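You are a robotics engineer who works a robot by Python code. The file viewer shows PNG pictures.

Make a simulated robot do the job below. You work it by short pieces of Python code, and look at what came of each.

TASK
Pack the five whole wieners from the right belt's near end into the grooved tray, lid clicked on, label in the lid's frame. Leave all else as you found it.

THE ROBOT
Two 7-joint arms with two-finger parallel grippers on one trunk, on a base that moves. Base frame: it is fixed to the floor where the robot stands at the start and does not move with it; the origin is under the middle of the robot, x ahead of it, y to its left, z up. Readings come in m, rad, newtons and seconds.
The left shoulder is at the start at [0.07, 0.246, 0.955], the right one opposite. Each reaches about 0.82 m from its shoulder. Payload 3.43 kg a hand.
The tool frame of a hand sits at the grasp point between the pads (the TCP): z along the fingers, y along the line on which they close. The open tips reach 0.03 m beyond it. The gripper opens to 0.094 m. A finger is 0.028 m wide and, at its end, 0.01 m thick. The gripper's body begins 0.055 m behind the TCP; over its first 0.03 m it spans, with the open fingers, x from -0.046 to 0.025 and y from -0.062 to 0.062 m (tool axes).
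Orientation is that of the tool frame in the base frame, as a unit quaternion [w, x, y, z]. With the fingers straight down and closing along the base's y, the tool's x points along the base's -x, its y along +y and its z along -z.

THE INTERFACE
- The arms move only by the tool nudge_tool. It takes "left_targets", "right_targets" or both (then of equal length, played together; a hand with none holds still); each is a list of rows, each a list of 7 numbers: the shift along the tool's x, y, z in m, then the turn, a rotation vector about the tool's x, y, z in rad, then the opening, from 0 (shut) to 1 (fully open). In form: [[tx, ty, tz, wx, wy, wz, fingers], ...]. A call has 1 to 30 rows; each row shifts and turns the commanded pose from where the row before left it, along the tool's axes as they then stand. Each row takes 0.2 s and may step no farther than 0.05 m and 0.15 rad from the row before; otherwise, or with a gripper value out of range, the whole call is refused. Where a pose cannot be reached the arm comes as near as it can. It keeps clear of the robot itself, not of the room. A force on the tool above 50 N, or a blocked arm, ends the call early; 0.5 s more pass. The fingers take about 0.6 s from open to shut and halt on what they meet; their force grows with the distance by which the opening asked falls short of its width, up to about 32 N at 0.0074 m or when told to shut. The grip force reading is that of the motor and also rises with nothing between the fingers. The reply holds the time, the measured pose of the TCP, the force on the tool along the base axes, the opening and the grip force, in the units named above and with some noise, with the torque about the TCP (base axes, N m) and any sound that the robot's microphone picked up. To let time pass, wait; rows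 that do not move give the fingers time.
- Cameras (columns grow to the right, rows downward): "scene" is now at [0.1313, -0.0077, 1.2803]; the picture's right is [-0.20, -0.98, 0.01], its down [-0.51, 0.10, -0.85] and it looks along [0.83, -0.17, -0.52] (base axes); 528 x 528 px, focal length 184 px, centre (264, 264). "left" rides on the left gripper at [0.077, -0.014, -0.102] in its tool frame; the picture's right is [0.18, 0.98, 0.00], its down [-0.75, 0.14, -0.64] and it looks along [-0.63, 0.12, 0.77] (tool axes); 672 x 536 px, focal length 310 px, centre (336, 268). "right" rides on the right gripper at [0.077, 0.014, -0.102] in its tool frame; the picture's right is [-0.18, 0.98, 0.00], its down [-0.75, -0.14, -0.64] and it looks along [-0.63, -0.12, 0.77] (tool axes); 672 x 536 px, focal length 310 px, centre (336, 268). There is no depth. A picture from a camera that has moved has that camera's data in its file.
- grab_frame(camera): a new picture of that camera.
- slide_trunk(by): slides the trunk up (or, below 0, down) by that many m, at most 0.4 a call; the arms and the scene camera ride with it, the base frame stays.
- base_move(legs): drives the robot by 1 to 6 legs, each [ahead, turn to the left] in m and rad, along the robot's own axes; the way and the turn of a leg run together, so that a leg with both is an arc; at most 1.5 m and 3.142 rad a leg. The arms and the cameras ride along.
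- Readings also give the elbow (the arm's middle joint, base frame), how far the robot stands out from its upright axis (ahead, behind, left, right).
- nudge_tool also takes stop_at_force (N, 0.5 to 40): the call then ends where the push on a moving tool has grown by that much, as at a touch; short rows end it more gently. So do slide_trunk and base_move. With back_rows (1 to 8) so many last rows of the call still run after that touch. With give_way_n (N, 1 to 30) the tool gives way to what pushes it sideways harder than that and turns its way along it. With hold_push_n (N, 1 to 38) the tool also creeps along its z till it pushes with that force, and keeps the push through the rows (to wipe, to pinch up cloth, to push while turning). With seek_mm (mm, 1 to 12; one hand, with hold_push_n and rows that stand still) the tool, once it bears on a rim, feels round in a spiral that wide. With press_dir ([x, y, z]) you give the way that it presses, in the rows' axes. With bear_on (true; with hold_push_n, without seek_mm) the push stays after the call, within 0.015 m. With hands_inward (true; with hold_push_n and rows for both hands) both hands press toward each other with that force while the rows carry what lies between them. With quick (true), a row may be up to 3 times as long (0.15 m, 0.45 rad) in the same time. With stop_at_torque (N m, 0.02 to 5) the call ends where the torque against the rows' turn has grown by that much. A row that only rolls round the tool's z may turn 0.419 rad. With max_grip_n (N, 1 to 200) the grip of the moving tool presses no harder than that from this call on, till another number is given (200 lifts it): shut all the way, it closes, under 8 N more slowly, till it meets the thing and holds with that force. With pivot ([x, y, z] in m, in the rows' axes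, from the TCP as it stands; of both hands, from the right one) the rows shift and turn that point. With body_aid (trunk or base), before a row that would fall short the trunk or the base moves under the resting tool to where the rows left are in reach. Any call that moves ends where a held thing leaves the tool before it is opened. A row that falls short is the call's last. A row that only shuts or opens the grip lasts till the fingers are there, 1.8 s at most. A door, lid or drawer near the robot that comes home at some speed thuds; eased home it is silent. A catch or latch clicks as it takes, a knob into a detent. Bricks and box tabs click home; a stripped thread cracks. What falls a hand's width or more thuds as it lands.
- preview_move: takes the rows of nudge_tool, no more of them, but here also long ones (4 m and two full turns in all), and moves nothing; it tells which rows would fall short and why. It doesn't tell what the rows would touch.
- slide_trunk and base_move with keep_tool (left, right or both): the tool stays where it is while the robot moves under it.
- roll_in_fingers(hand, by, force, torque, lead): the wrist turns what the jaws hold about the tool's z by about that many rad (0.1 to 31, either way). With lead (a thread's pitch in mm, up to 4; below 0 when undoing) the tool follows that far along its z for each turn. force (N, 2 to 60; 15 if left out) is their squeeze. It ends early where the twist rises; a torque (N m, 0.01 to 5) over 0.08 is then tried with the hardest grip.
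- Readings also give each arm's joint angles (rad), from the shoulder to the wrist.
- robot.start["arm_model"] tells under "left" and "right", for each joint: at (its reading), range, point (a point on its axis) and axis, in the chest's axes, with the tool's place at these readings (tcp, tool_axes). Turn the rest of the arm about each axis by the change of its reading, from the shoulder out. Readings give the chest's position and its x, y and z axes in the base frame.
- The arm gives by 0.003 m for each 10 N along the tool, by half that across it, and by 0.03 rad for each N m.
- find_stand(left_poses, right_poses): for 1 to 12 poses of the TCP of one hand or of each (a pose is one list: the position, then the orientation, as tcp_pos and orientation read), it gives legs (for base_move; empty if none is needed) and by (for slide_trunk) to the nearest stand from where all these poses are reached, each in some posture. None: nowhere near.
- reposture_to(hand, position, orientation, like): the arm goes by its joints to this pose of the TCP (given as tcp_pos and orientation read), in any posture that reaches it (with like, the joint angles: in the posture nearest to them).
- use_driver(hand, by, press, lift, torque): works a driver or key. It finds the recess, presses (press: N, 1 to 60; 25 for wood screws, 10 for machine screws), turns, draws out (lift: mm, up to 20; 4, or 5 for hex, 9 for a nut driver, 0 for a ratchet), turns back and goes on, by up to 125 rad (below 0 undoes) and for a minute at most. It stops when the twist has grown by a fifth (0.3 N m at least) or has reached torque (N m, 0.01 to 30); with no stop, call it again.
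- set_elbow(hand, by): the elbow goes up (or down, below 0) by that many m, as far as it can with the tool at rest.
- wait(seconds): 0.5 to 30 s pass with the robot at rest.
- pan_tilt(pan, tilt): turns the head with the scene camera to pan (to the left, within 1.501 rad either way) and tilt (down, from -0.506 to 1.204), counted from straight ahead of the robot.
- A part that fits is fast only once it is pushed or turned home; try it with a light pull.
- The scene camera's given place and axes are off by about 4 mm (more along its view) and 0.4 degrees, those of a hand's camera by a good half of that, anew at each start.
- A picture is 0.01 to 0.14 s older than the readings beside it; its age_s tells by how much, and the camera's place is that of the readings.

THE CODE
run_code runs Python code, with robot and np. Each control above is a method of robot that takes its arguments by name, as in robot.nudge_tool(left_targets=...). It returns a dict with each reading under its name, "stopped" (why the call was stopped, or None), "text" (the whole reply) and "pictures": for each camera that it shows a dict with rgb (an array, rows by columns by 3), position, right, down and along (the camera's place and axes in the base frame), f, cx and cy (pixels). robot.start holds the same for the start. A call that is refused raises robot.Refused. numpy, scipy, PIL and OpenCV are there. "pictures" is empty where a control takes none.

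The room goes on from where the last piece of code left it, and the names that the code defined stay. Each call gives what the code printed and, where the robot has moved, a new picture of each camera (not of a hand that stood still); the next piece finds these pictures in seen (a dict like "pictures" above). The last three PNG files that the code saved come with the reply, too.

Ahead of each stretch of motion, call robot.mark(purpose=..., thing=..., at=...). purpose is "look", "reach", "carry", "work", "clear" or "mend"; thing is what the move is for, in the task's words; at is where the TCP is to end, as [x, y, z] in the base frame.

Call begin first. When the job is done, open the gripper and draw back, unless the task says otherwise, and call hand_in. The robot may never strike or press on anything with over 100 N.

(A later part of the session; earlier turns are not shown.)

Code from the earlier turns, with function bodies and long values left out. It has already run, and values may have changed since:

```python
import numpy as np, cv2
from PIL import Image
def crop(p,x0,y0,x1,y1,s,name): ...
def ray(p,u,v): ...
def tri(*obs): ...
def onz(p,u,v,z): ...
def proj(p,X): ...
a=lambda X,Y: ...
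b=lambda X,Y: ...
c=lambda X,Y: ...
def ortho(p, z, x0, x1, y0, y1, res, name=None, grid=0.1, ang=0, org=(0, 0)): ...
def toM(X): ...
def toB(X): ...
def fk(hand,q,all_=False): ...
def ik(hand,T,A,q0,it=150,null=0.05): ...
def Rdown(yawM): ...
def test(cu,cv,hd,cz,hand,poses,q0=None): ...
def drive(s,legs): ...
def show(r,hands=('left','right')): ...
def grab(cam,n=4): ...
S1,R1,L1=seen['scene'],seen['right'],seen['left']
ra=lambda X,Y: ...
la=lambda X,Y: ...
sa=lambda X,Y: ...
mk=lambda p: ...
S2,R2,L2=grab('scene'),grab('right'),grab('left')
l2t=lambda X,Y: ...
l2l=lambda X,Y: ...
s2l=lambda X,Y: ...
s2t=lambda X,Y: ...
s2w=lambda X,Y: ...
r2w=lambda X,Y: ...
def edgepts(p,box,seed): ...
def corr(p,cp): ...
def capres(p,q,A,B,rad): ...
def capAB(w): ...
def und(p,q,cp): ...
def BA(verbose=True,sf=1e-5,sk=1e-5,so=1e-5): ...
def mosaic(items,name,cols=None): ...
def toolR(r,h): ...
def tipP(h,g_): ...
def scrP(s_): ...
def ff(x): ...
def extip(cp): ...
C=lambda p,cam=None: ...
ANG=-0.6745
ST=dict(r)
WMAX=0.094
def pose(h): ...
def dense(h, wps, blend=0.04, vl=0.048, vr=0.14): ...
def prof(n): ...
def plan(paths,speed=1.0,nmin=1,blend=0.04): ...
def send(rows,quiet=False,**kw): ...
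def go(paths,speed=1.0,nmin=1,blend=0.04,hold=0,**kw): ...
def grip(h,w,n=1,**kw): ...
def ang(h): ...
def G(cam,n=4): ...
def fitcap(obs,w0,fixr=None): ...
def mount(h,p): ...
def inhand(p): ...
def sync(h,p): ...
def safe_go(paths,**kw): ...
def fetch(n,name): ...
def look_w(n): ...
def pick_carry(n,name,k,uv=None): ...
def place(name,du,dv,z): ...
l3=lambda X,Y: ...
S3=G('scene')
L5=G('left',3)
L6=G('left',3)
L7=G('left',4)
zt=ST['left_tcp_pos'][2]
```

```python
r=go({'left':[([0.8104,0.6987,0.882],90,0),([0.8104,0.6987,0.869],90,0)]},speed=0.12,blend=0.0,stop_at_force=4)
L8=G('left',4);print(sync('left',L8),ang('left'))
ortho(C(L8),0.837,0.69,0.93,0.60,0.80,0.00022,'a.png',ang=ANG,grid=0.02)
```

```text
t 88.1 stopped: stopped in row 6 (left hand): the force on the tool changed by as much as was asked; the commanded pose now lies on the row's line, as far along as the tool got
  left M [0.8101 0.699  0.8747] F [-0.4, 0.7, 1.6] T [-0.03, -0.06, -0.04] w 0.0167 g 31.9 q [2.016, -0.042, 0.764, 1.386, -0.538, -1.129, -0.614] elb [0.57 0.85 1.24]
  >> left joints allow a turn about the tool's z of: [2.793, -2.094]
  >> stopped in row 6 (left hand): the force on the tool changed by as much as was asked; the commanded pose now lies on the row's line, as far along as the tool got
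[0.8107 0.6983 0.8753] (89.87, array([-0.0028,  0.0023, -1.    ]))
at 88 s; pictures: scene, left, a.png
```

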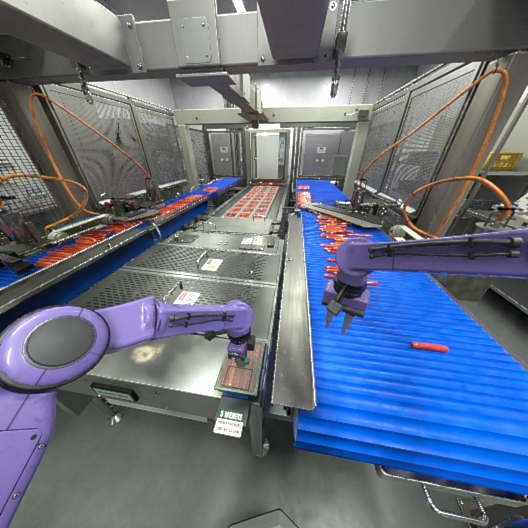

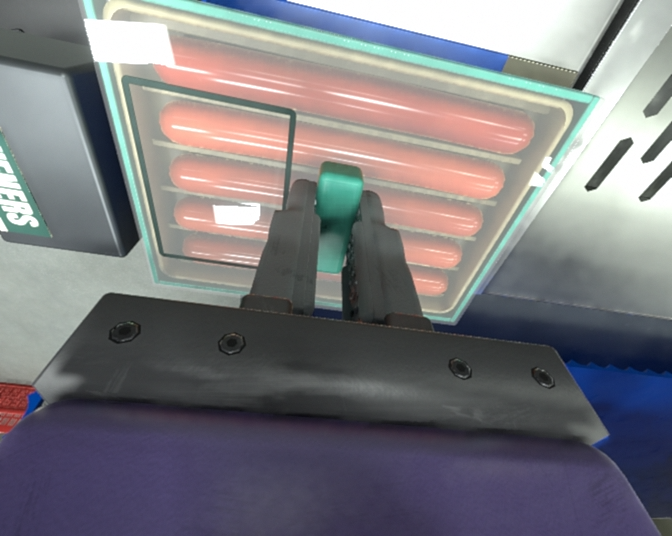

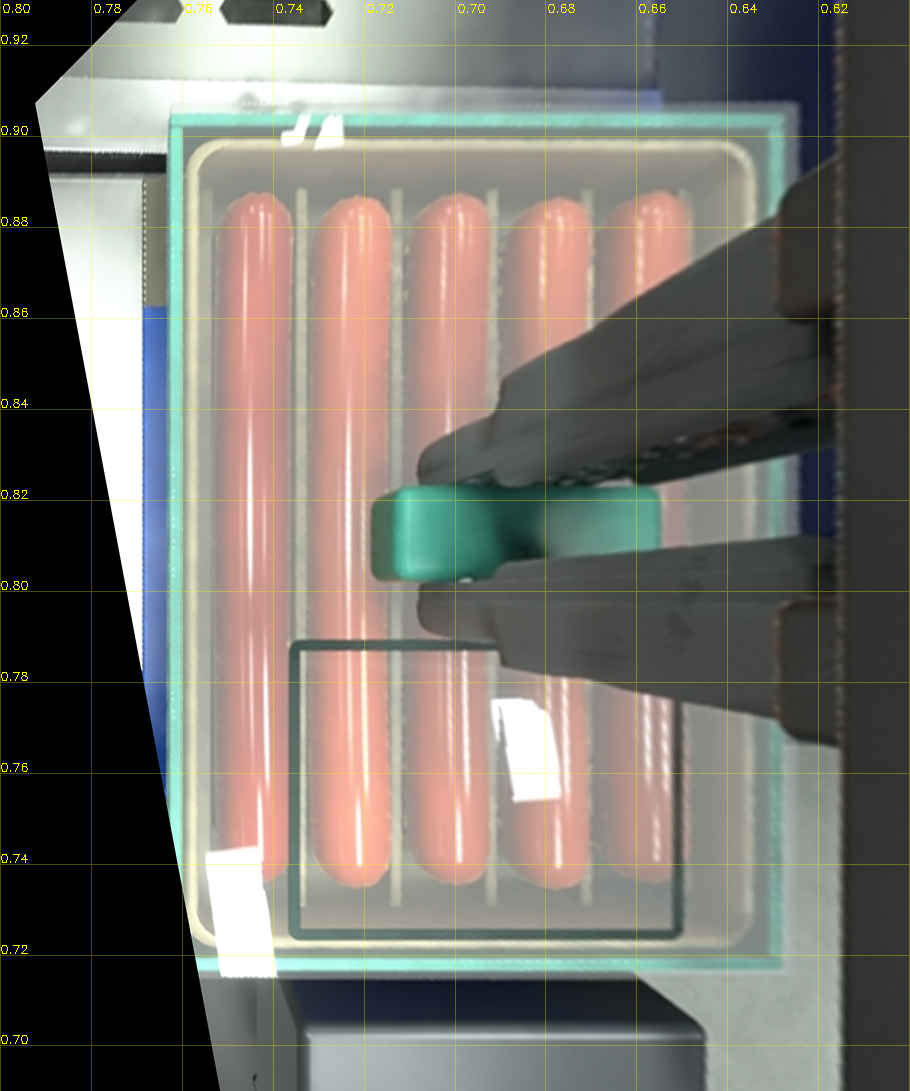

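```python
robot.mark(purpose='work',thing='lid',at=toB([0.8105,0.6985,0.869]).tolist())
r=send({'left_targets':[[0,0,0,0,0,0,0]]*8},hold_push_n=28)
L9=G('left',4);print(sync('left',L9),ang('left'))
ortho(C(L9),0.837,0.69,0.93,0.60,0.80,0.00022,'a.png',ang=ANG,grid=0.02)
```

```text
t 89.9 stopped: None
  left M [0.8098 0.6989 0.8733] F [1.5, 2.9, 26.7] T [0.16, 0.13, -0.01] w 0.0167 g 31.7 q [2.007, -0.045, 0.759, 1.374, -0.538, -1.127, -0.62] elb [0.57 0.85 1.23]
   heard snap
  >> left joints allow a turn about the tool's z of: [2.793, -2.094]
  >> heard: snap
[0.8093 0.6987 0.8747] (89.96, array([ 0.0008,  0.0033, -1.    ]))
at 90 s; pictures: scene, a.png
```

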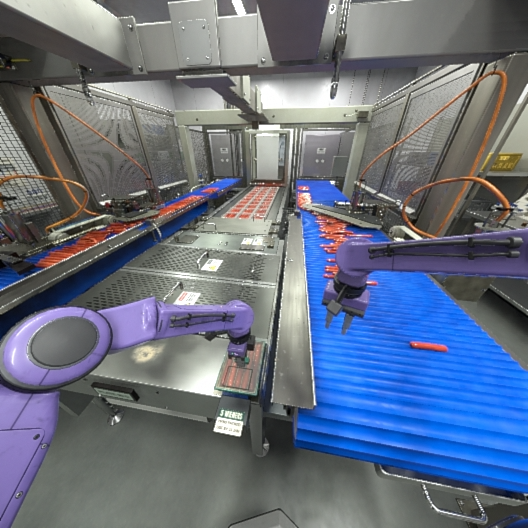

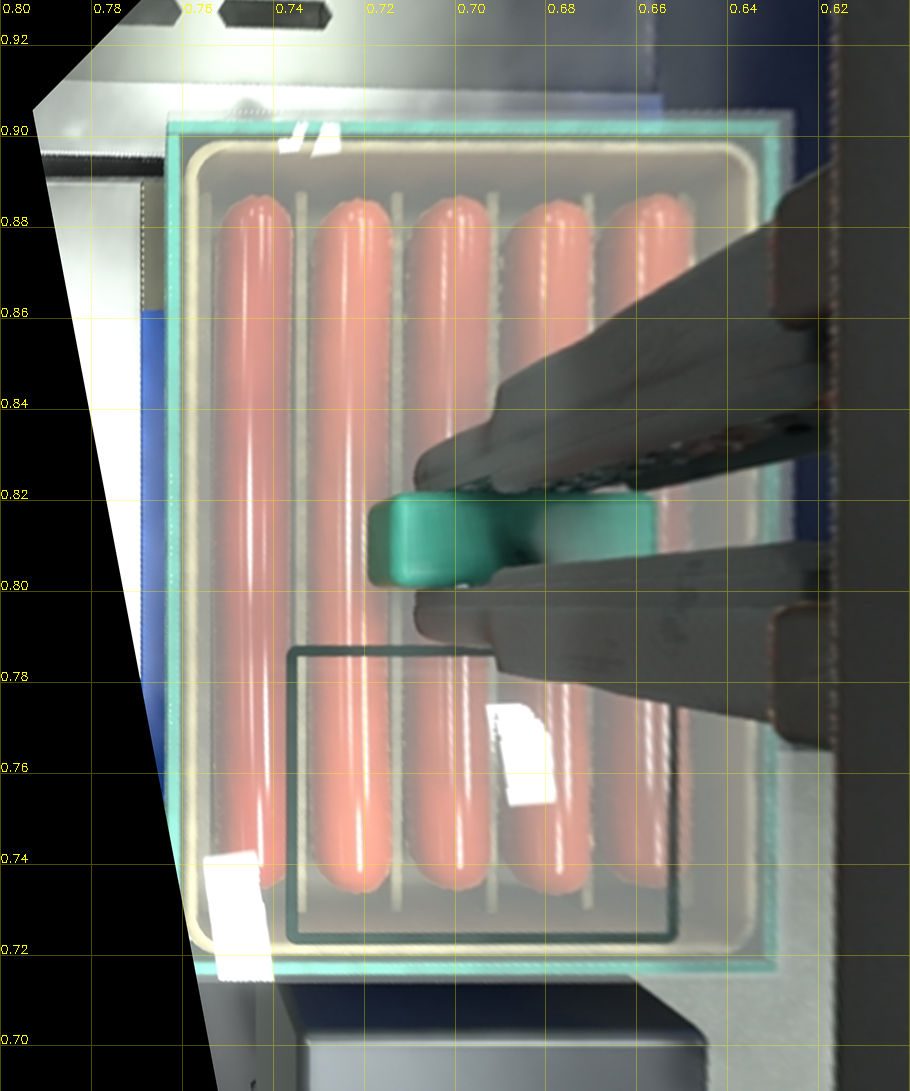

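```python
r=robot.wait(seconds=0.5);ST.update(r);show(r,['left']);print(r['robot x, y, heading'],r['chest position'],r['chest axes'])
crop(L7,0,50,160,260,5,'a.png')
crop(L1,55,20,160,135,9,'b.png')
```

```text
t 90.4 stopped: None
  left M [0.8098 0.6989 0.8733] F [1.1, 2.7, 26.3] T [0.13, 0.12, -0.01] w 0.0167 g 31.6 q [2.007, -0.045, 0.759, 1.374, -0.538, -1.127, -0.62] elb [0.57 0.85 1.24]
[0.5899, 0.2215, -0.333] [0.5856, 0.2204, 1.1347] [[0.9457, -0.3249, 0.0028], [0.3249, 0.9457, -0.0004], [-0.0025, 0.0013, 1.0]]
at 90 s; pictures: scene, a.png, b.png
```

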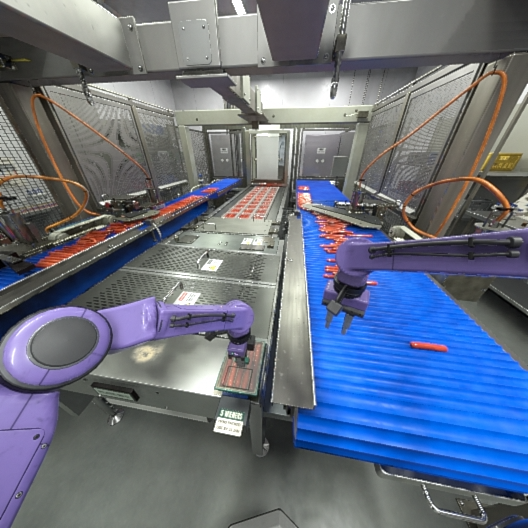

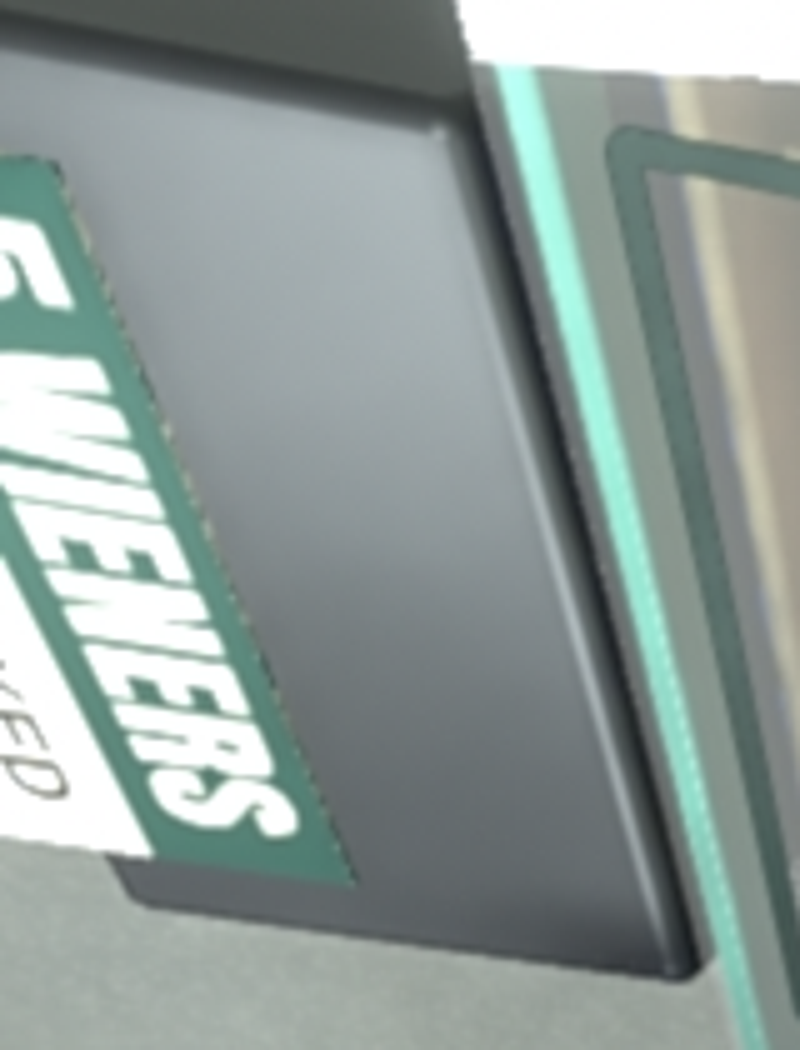

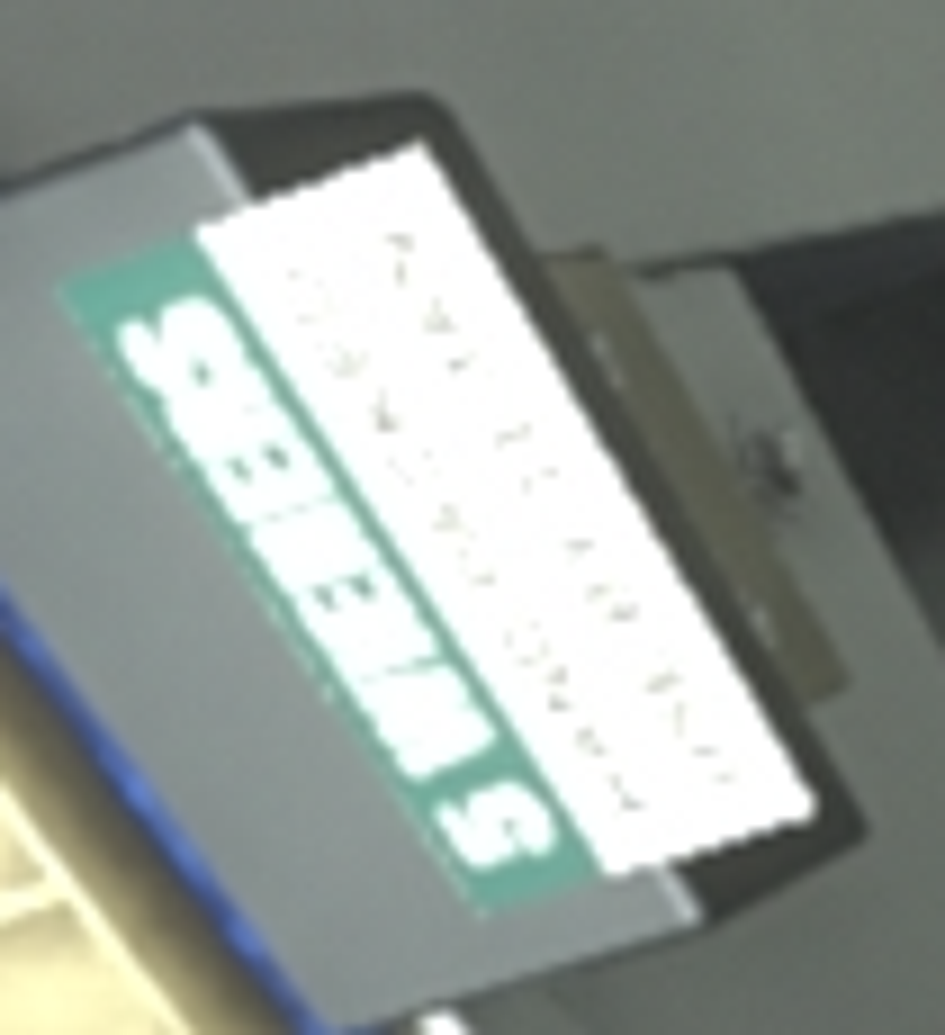

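```python
robot.mark(purpose='work',thing='lid',at=toB([0.8105,0.6985,0.878]).tolist())
r=send({'left_targets':[[0,0,-0.004,0,0,0,0]]*3+[[0,0,0,0,0,0,0]]*3})
L10=G('left',4);print(sync('left',L10),ang('left'))
mosaic([(L9,440,20,672,330,2.3),(L10,440,20,672,330,2.3)],'a.png')
```

```text
t 91.7 stopped: None
  left M [0.8101 0.6986 0.8735] F [-0.8, 0.0, 0.2] T [-0.07, -0.12, 0.03] w 0.0167 g 32.0 q [2.019, -0.045, 0.757, 1.388, -0.536, -1.121, -0.618] elb [0.57 0.85 1.24]
  >> left joints allow a turn about the tool's z of: [2.793, -2.094]
[0.8097 0.6984 0.8749] (89.96, array([ 0.0001,  0.0031, -1.    ]))
at 92 s; pictures: scene, a.png
```

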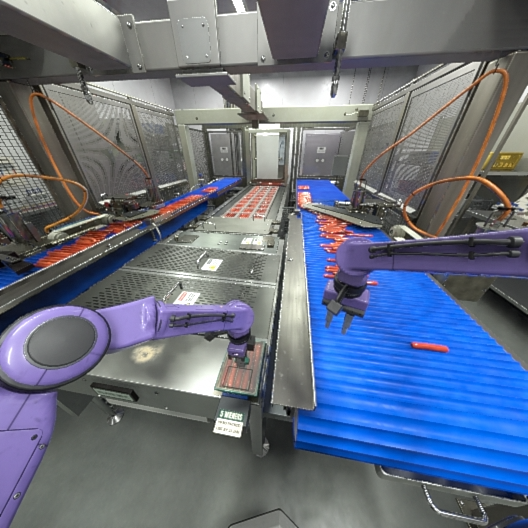

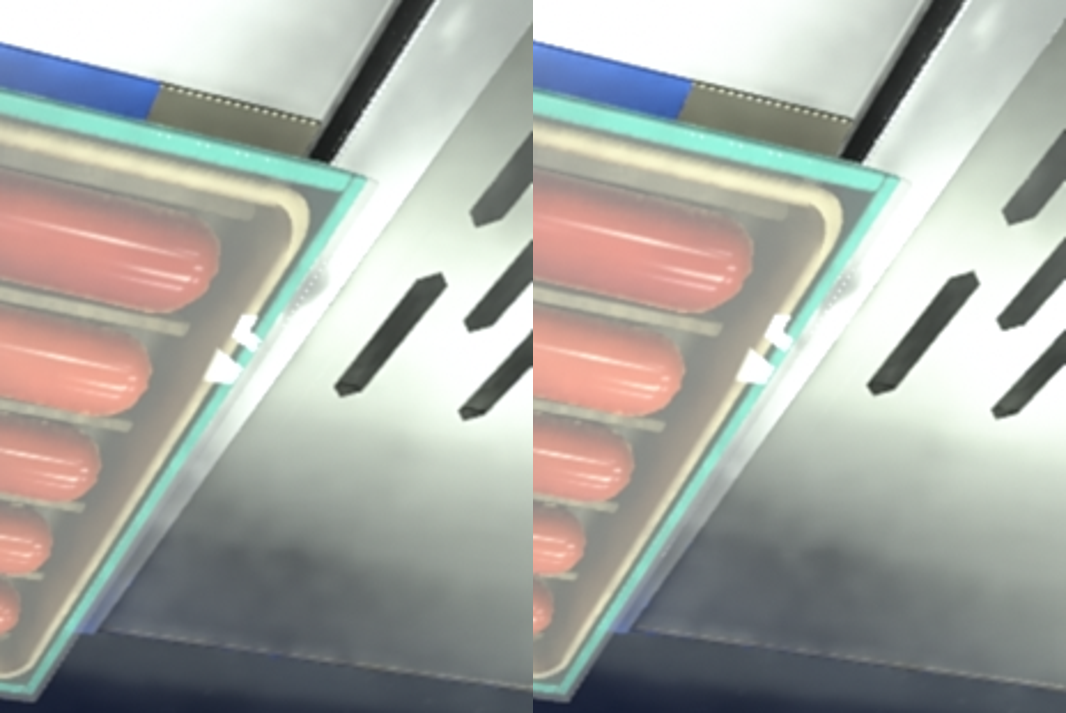

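```python
r=send({'left_targets':[[0,0,-0.002,0,0,0,0]]*2+[[0,0,0,0,0,0,0]]*2})
L11=G('left',4);print(sync('left',L11),ang('left'))
mosaic([(L10,440,20,672,330,2.3),(L11,440,20,672,330,2.3)],'a.png')
d=np.abs(L11['rgb'].astype(int)-L10['rgb'].astype(int));Image.fromarray(np.clip(d*3,0,255).astype(np.uint8)).save('b.png')
```

```text
t 92.6 stopped: None
  left M [0.8105 0.6998 0.8771] F [0.9, -0.1, -2.3] T [-0.02, 0.01, -0.02] w 0.0167 g 31.6 q [2.025, -0.042, 0.761, 1.388, -0.525, -1.131, -0.62] elb [0.57 0.85 1.24]
  >> left joints allow a turn about the tool's z of: [2.793, -2.094]
[0.8108 0.698  0.8766] (89.97, array([-0.0043,  0.0035, -1.    ]))
at 93 s; pictures: scene, left, a.png, b.png
```

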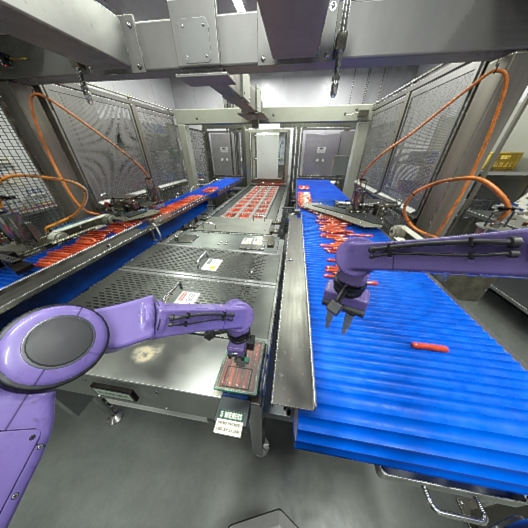

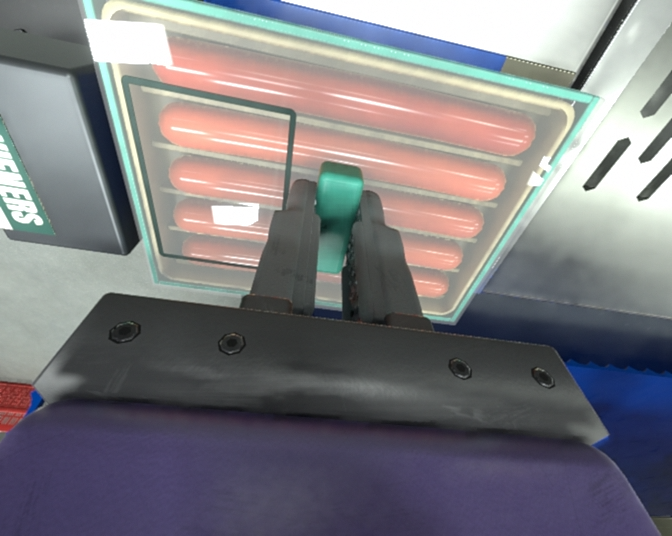

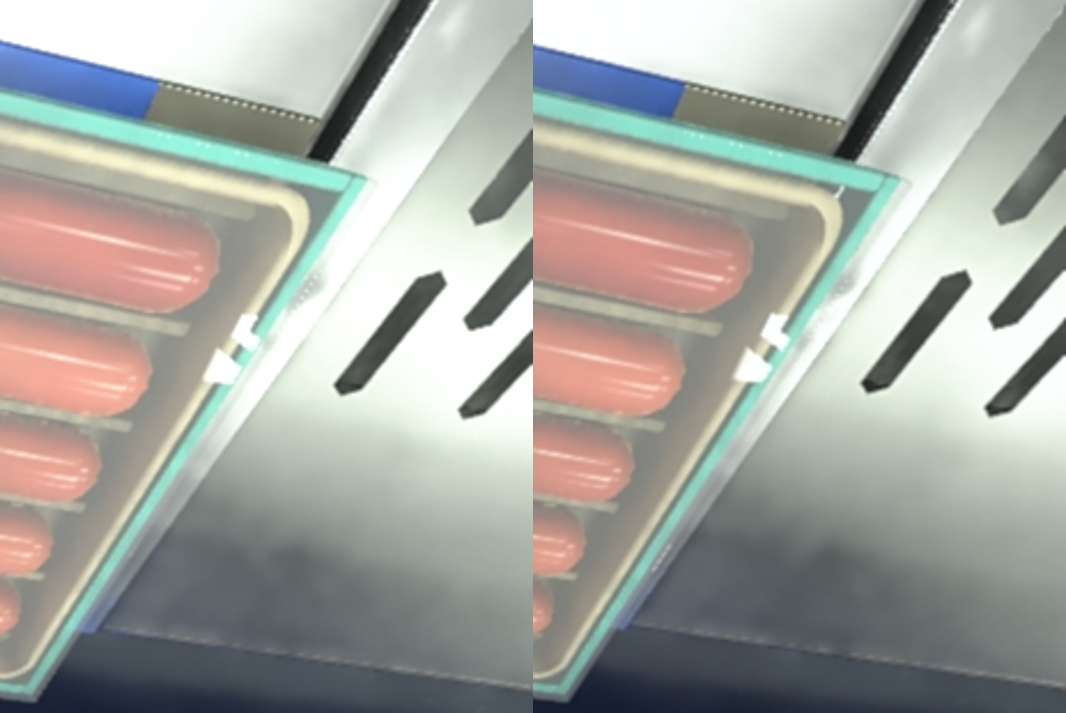

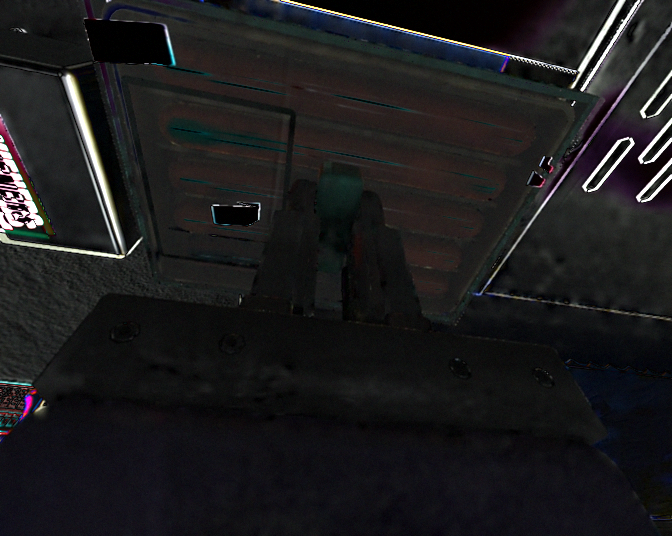

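```python
r=send({'left_targets':[[0,0,0.002,0,0,0,0]]*2})
robot.mark(purpose='clear',thing='lid',at=list(map(float,ST['left_tcp_pos'])))
r=grip('left',0.034)
p=toM(ST['left_tcp_pos'])
robot.mark(purpose='reach',thing='label',at=toB([0.630,0.6915,0.866]).tolist())
paths={'left':[([p[0]-0.002,p[1],0.915],90,0.045),([0.64,0.6915,0.915],177,0.086),([0.630,0.6915,0.89],180,0.086)]}
rows,tr=plan(paths,blend=0.02);pv=robot.preview_move(**rows)['text'];print(pv,tr['left'])
if 'every row' in pv:
    r=send(rows)
    L12=G('left',4);print(sync('left',L12),ang('left'),toM(C(L12)['position']))
    ortho(C(L12),0.839,0.59,0.82,0.60,0.80,0.00022,'a.png',ang=ANG,grid=0.02)
    crop(L12,220,100,460,270,4.5,'b.png')
```

```text
t 93.5 stopped: None
  left M [0.8113 0.7    0.8732] F [0.6, 0.4, 1.3] T [-0.03, -0.13, 0.03] w 0.0167 g 32.2 q [2.019, -0.045, 0.756, 1.389, -0.534, -1.119, -0.618] elb [0.57 0.85 1.24]
  >> left joints allow a turn about the tool's z of: [2.793, -2.094]
t 94.1 stopped: None
  left M [0.8113 0.6999 0.8732] F [0.1, -0.4, 0.1] T [0.02, 0.03, 0.04] w 0.0338 g 0.3 q [2.019, -0.045, 0.756, 1.389, -0.534, -1.119, -0.618] elb [0.57 0.85 1.24]
  >> left joints allow a turn about the tool's z of: [2.793, -2.094]
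every row is in reach [[0.8113 0.6999 0.8732]
 [0.8105 0.6999 0.8899]
 [0.8026 0.6996 0.915 ]
 [0.7871 0.6988 0.915 ]
 [0.7716 0.698  0.915 ]
 [0.7561 0.6973 0.915 ]
 [0.7405 0.6965 0.915 ]
 [0.725  0.6957 0.915 ]
 [0.7095 0.6949 0.915 ]
 [0.6939 0.6942 0.915 ]
 [0.6784 0.6934 0.915 ]
 [0.6629 0.6926 0.915 ]
 [0.6473 0.6919 0.915 ]
 [0.6355 0.6915 0.9031]
 [0.63   0.6915 0.89  ]]
t 97.6 stopped: None
  left M [0.6279 0.6897 0.8883] F [-0.5, 0.7, 0.2] T [0.07, 0.04, -0.02] w 0.0871 g 0.0 q [2.655, -0.232, 0.607, 2.185, -0.106, -0.51, 0.637] elb [0.48 0.77 1.37]
  >> left joints allow a turn about the tool's z of: [4.712, -0.524]
[0.627  0.6883 0.8904] (179.93, array([ 0.0025, -0.0016, -1.    ])) [0.5553 0.6763 0.9869]
at 98 s; pictures: scene, left, a.png, b.png
```

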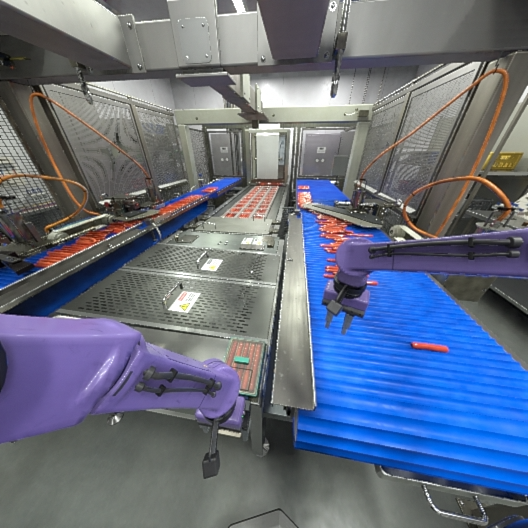

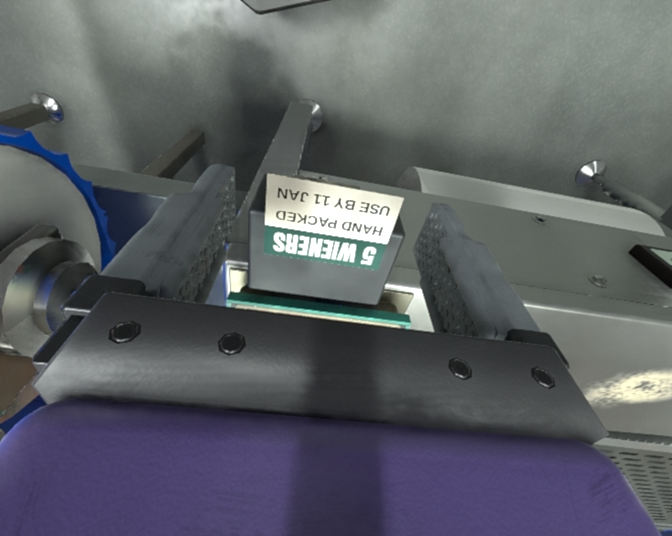

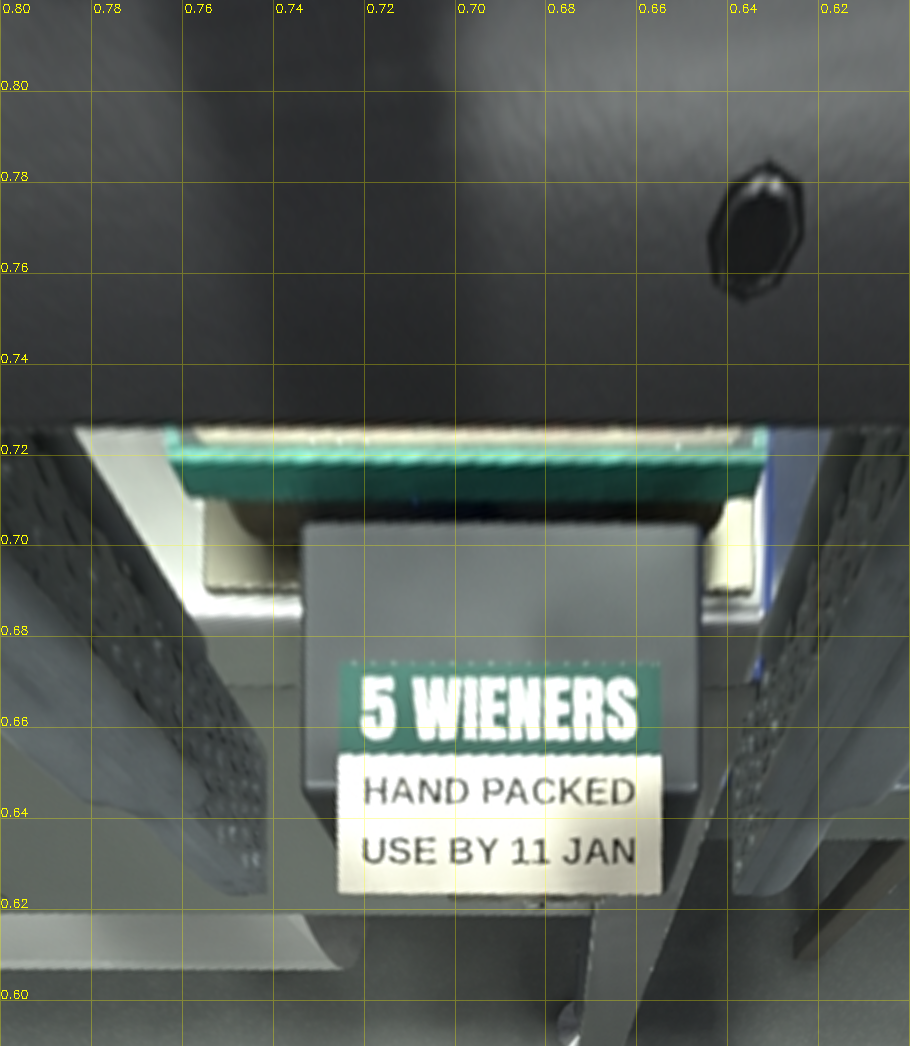

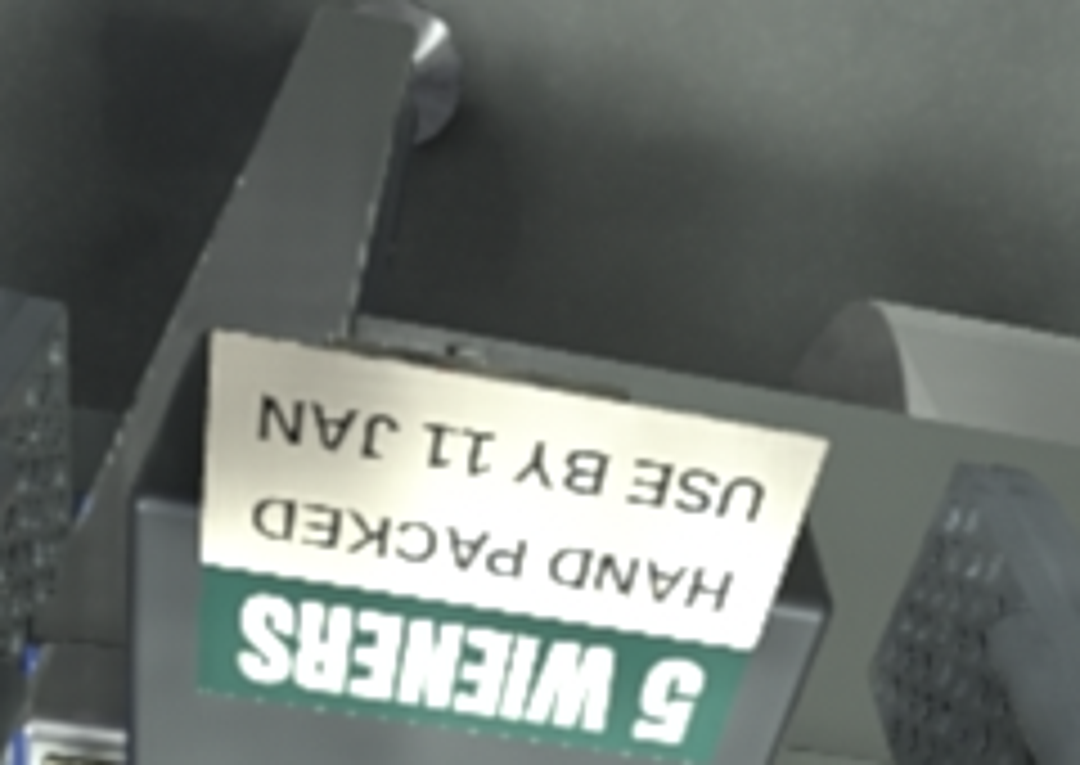

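```python
l12=lambda X,Y:(C(L12),220+X/4.5,100+Y/4.5)
for o in([l12(199,690),(C(L7),356/5,50+887/5)],[l12(720,759),(C(L7),55/5,50+158/5)]):
    X,e=tri(*o);print(toM(X),e)
r=go({'left':[([0.6285,0.6897,0.8668],180,0.080)]},speed=0.25,stop_at_force=3)
L13=G('left',4);print(sync('left',L13),ang('left'),toM(C(L13)['position']))
crop(L13,200,110,480,300,4,'b.png')
ortho(C(L13),0.8412,0.59,0.72,0.62,0.76,0.00015,'a.png',ang=ANG,grid=0.01)
```

```text
[0.6731 0.6552 0.8401] [0.0001, 0.0001]
[0.6727 0.7258 0.8394] [0.0006, 0.0006]
t 99.1 stopped: None
  left M [0.6293 0.6917 0.8666] F [0.2, -0.2, -0.3] T [0.04, 0.03, 0.0] w 0.081 g 0.1 q [2.581, -0.272, 0.574, 2.152, -0.124, -0.459, 0.618] elb [0.49 0.76 1.36]
  >> left joints allow a turn about the tool's z of: [4.712, 0.0]
[0.6301 0.6911 0.8667] (179.91, array([-0.0072, -0.0031, -1.    ])) [0.5593 0.6794 0.9639]
at 99 s; pictures: scene, left, b.png, a.png
```

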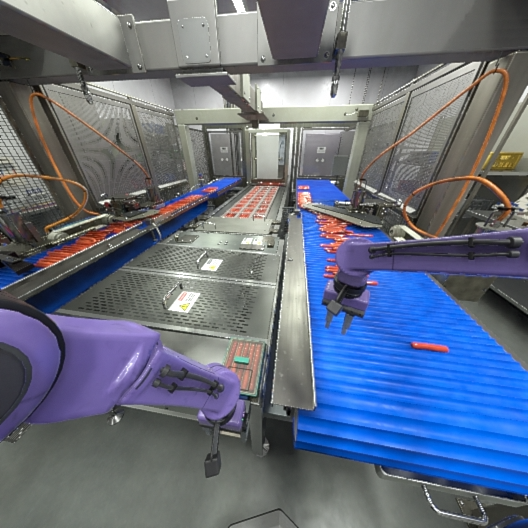

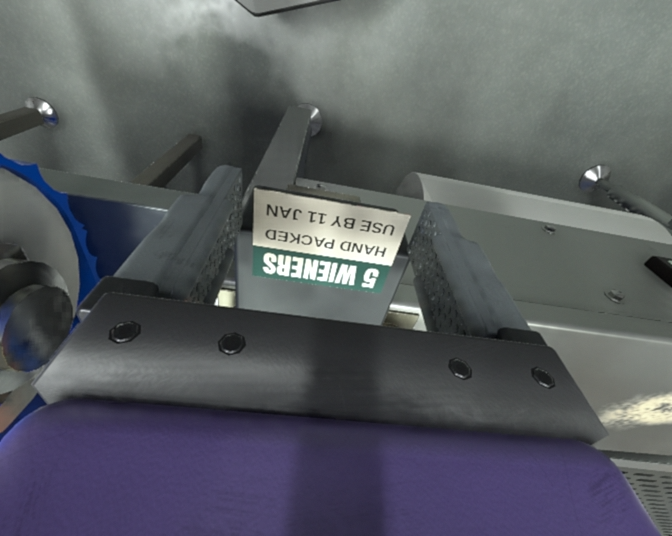

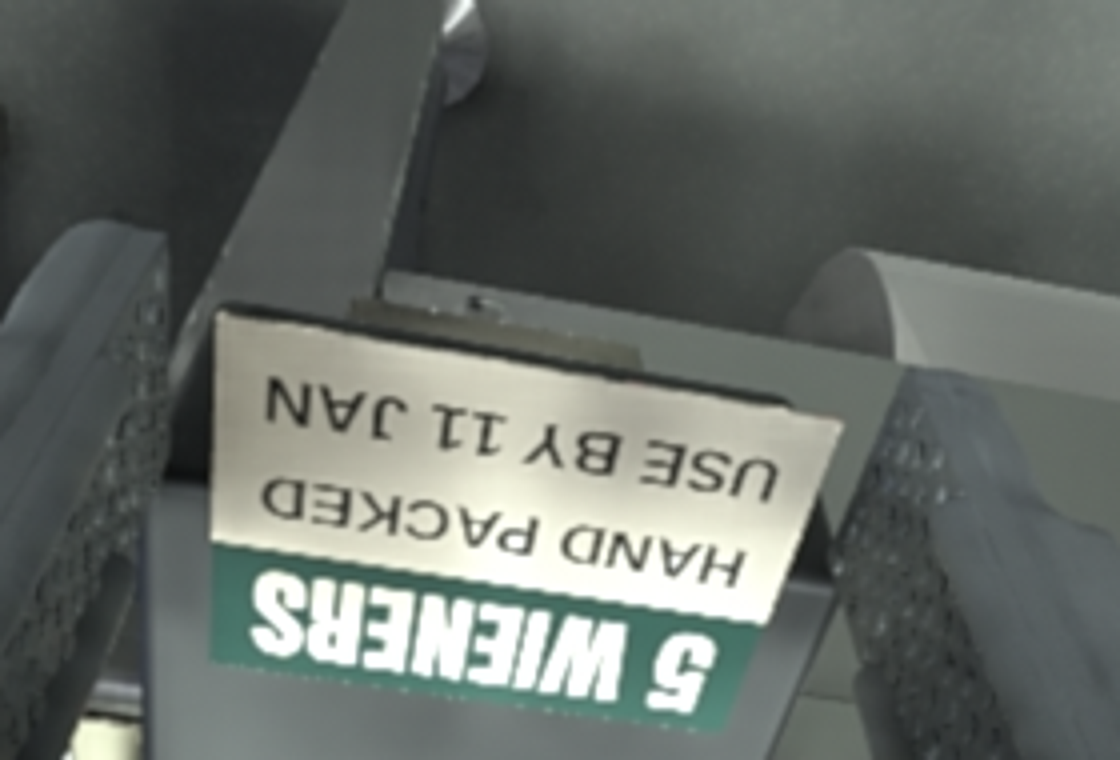

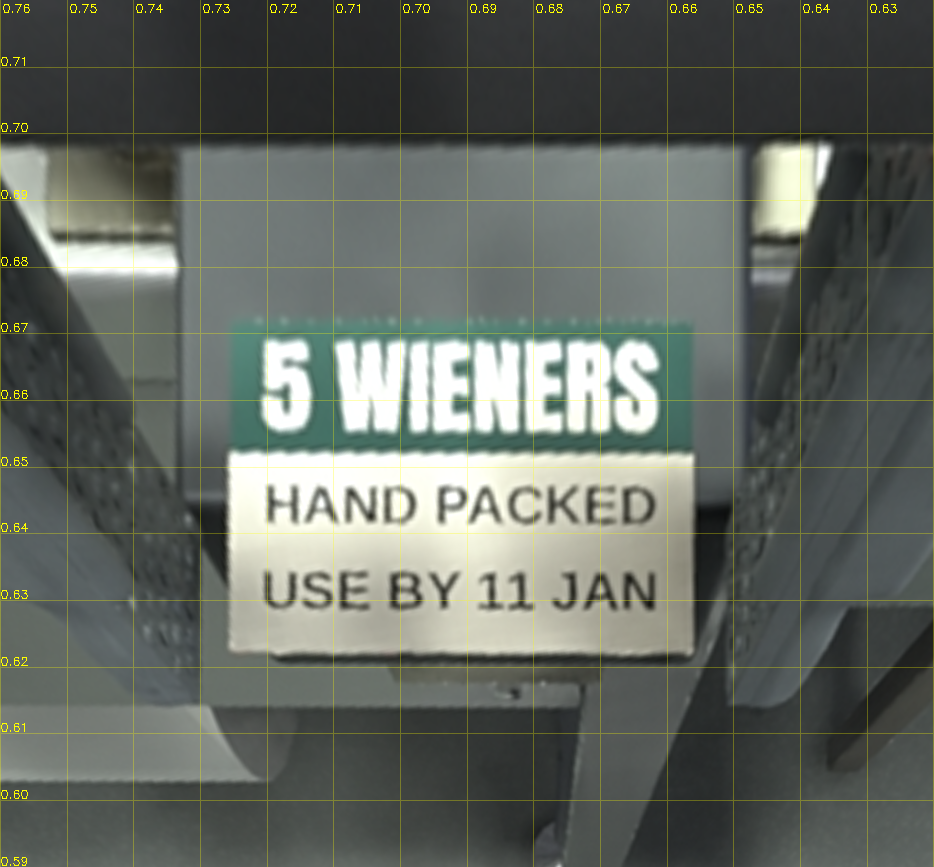

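```python
r=send({'left_targets':[[0,0,0,0,0,0,w_/WMAX] for w_ in(0.073,0.069,0.0655,0.0655,0.0655)]},max_grip_n=4)
L14=G('left',4);print(sync('left',L14),ang('left'))
crop(L14,200,110,480,300,4,'b.png')
```

```text
t 100.9 stopped: None
  left M [0.6314 0.6919 0.8657] F [0.4, 0.7, -0.3] T [0.08, -0.04, 0.02] w 0.0701 g 3.9 q [2.581, -0.274, 0.574, 2.154, -0.124, -0.457, 0.618] elb [0.49 0.76 1.35]
  >> left joints allow a turn about the tool's z of: [4.712, 0.0]
[0.6295 0.6911 0.8663] (179.91, array([-0.0075, -0.0031, -1.    ]))
at 101 s; pictures: scene, left, b.png
```

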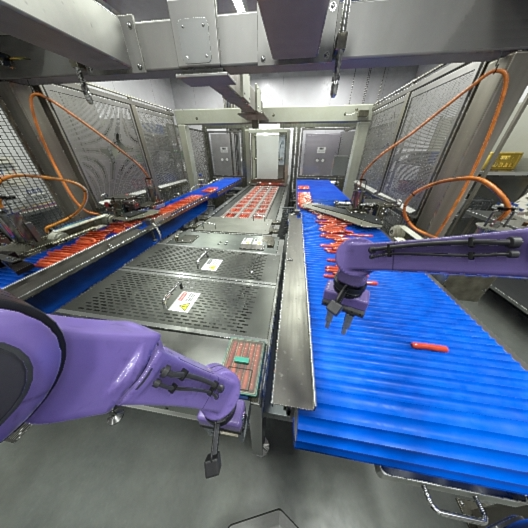

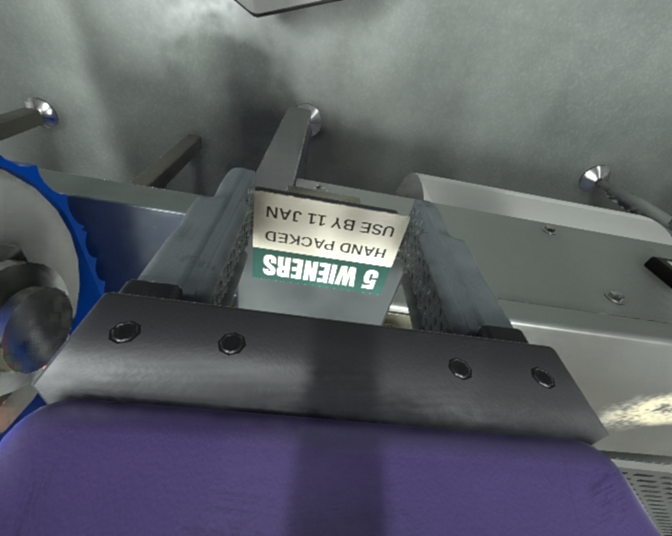

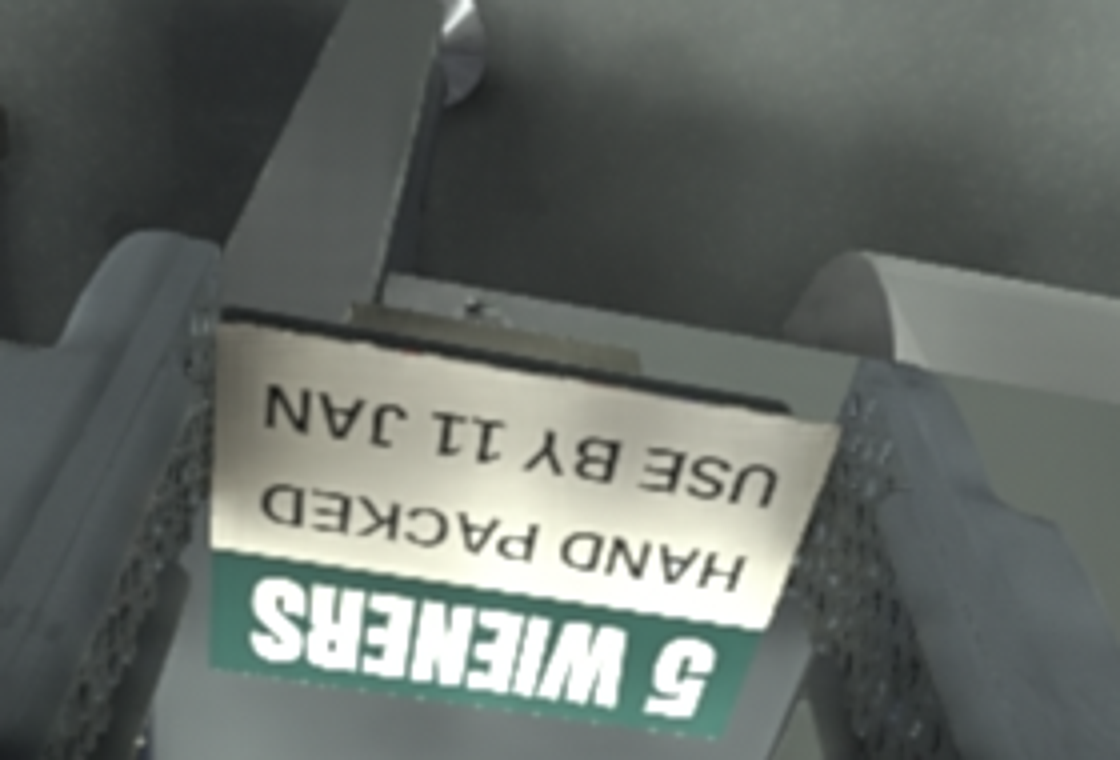

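```python
robot.mark(purpose='carry',thing='label',at=toB([0.740,0.698,0.874]).tolist())
r=send({'left_targets':[[0,0,-0.0012,0,0,0,0.0655/WMAX]]*5},max_grip_n=7)
L15=G('left',4);print(sync('left',L15),ang('left'))
crop(L15,200,110,480,300,4,'b.png')
```

```text
t 102.6 stopped: None
  left M [0.6293 0.6916 0.872 ] F [-0.4, 0.1, -1.8] T [0.0, 0.06, 0.03] w 0.0684 g 4.5 q [2.601, -0.264, 0.581, 2.161, -0.119, -0.469, 0.621] elb [0.49 0.76 1.36]
  >> left joints allow a turn about the tool's z of: [4.712, -0.175]
[0.6295 0.6918 0.8722] (-179.92, array([-0.0062, -0.0003, -1.    ]))
at 103 s; pictures: scene, left, b.png
```

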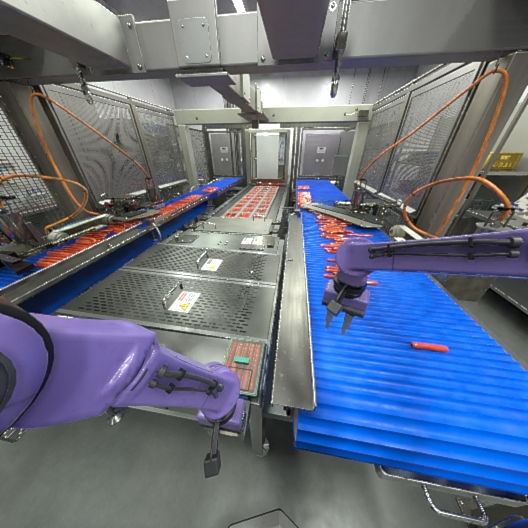

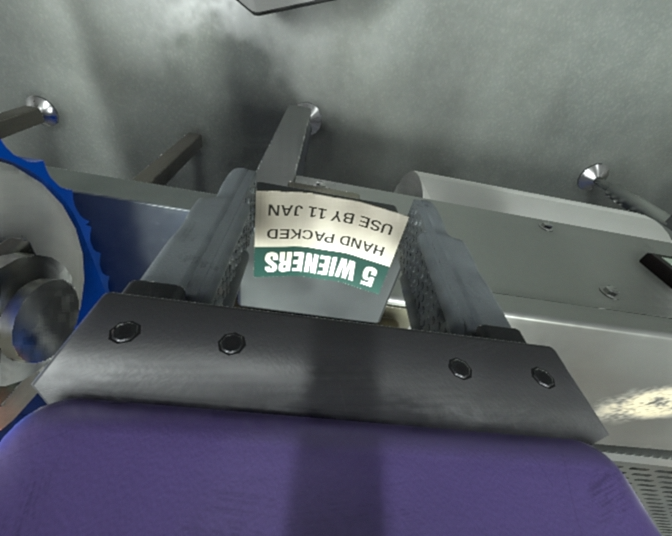

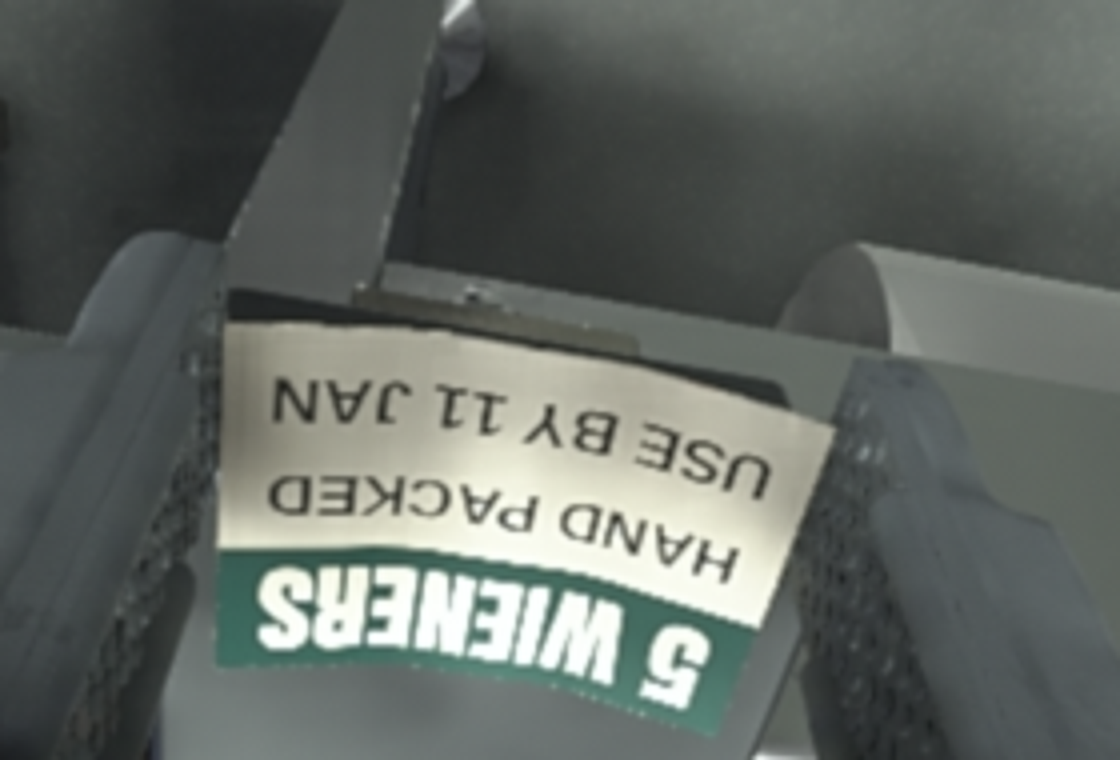

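```python
r=robot.wait(seconds=1.0);ST.update(r);show(r,['left'])
L16=G('left',6);print(sync('left',L16))
crop(L16,240,175,420,305,6,'b.png')
```

```text
t 103.6 stopped: None
  left M [0.6305 0.6926 0.8729] F [-0.7, 1.1, 0.0] T [0.06, -0.07, 0.05] w 0.0678 g 4.1 q [2.604, -0.264, 0.583, 2.161, -0.117, -0.476, 0.623] elb [0.49 0.76 1.36]
[0.6301 0.691  0.8744]
at 104 s; pictures: scene, b.png
```

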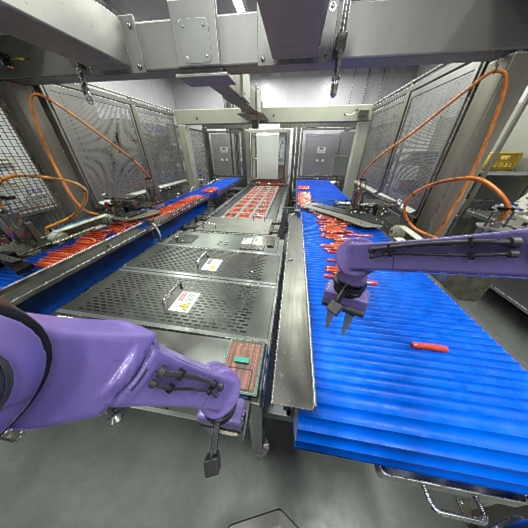

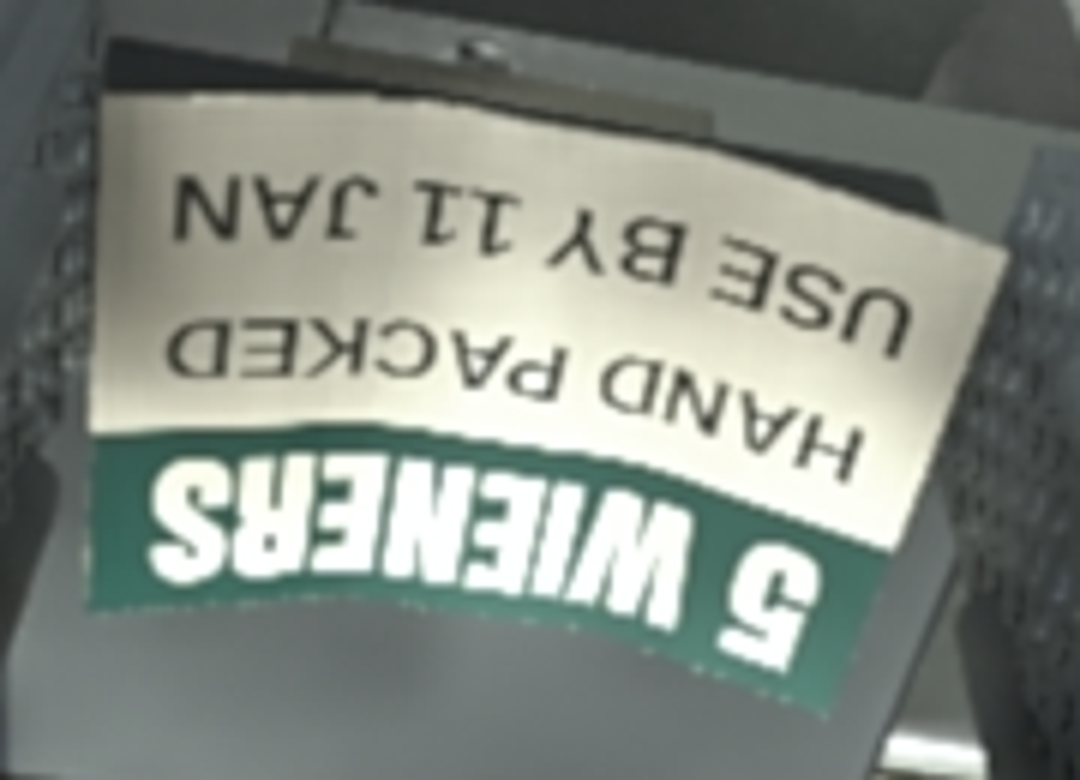

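```python
ims=[ortho(C(p_),0.8405,0.605,0.705,0.64,0.74,0.00025,None,ang=ANG,grid=0.01) for p_ in(L14,L15,L16)]
Image.fromarray(np.hstack(ims)).save('a.png')
```

```text
at 104 s; pictures: a.png
```

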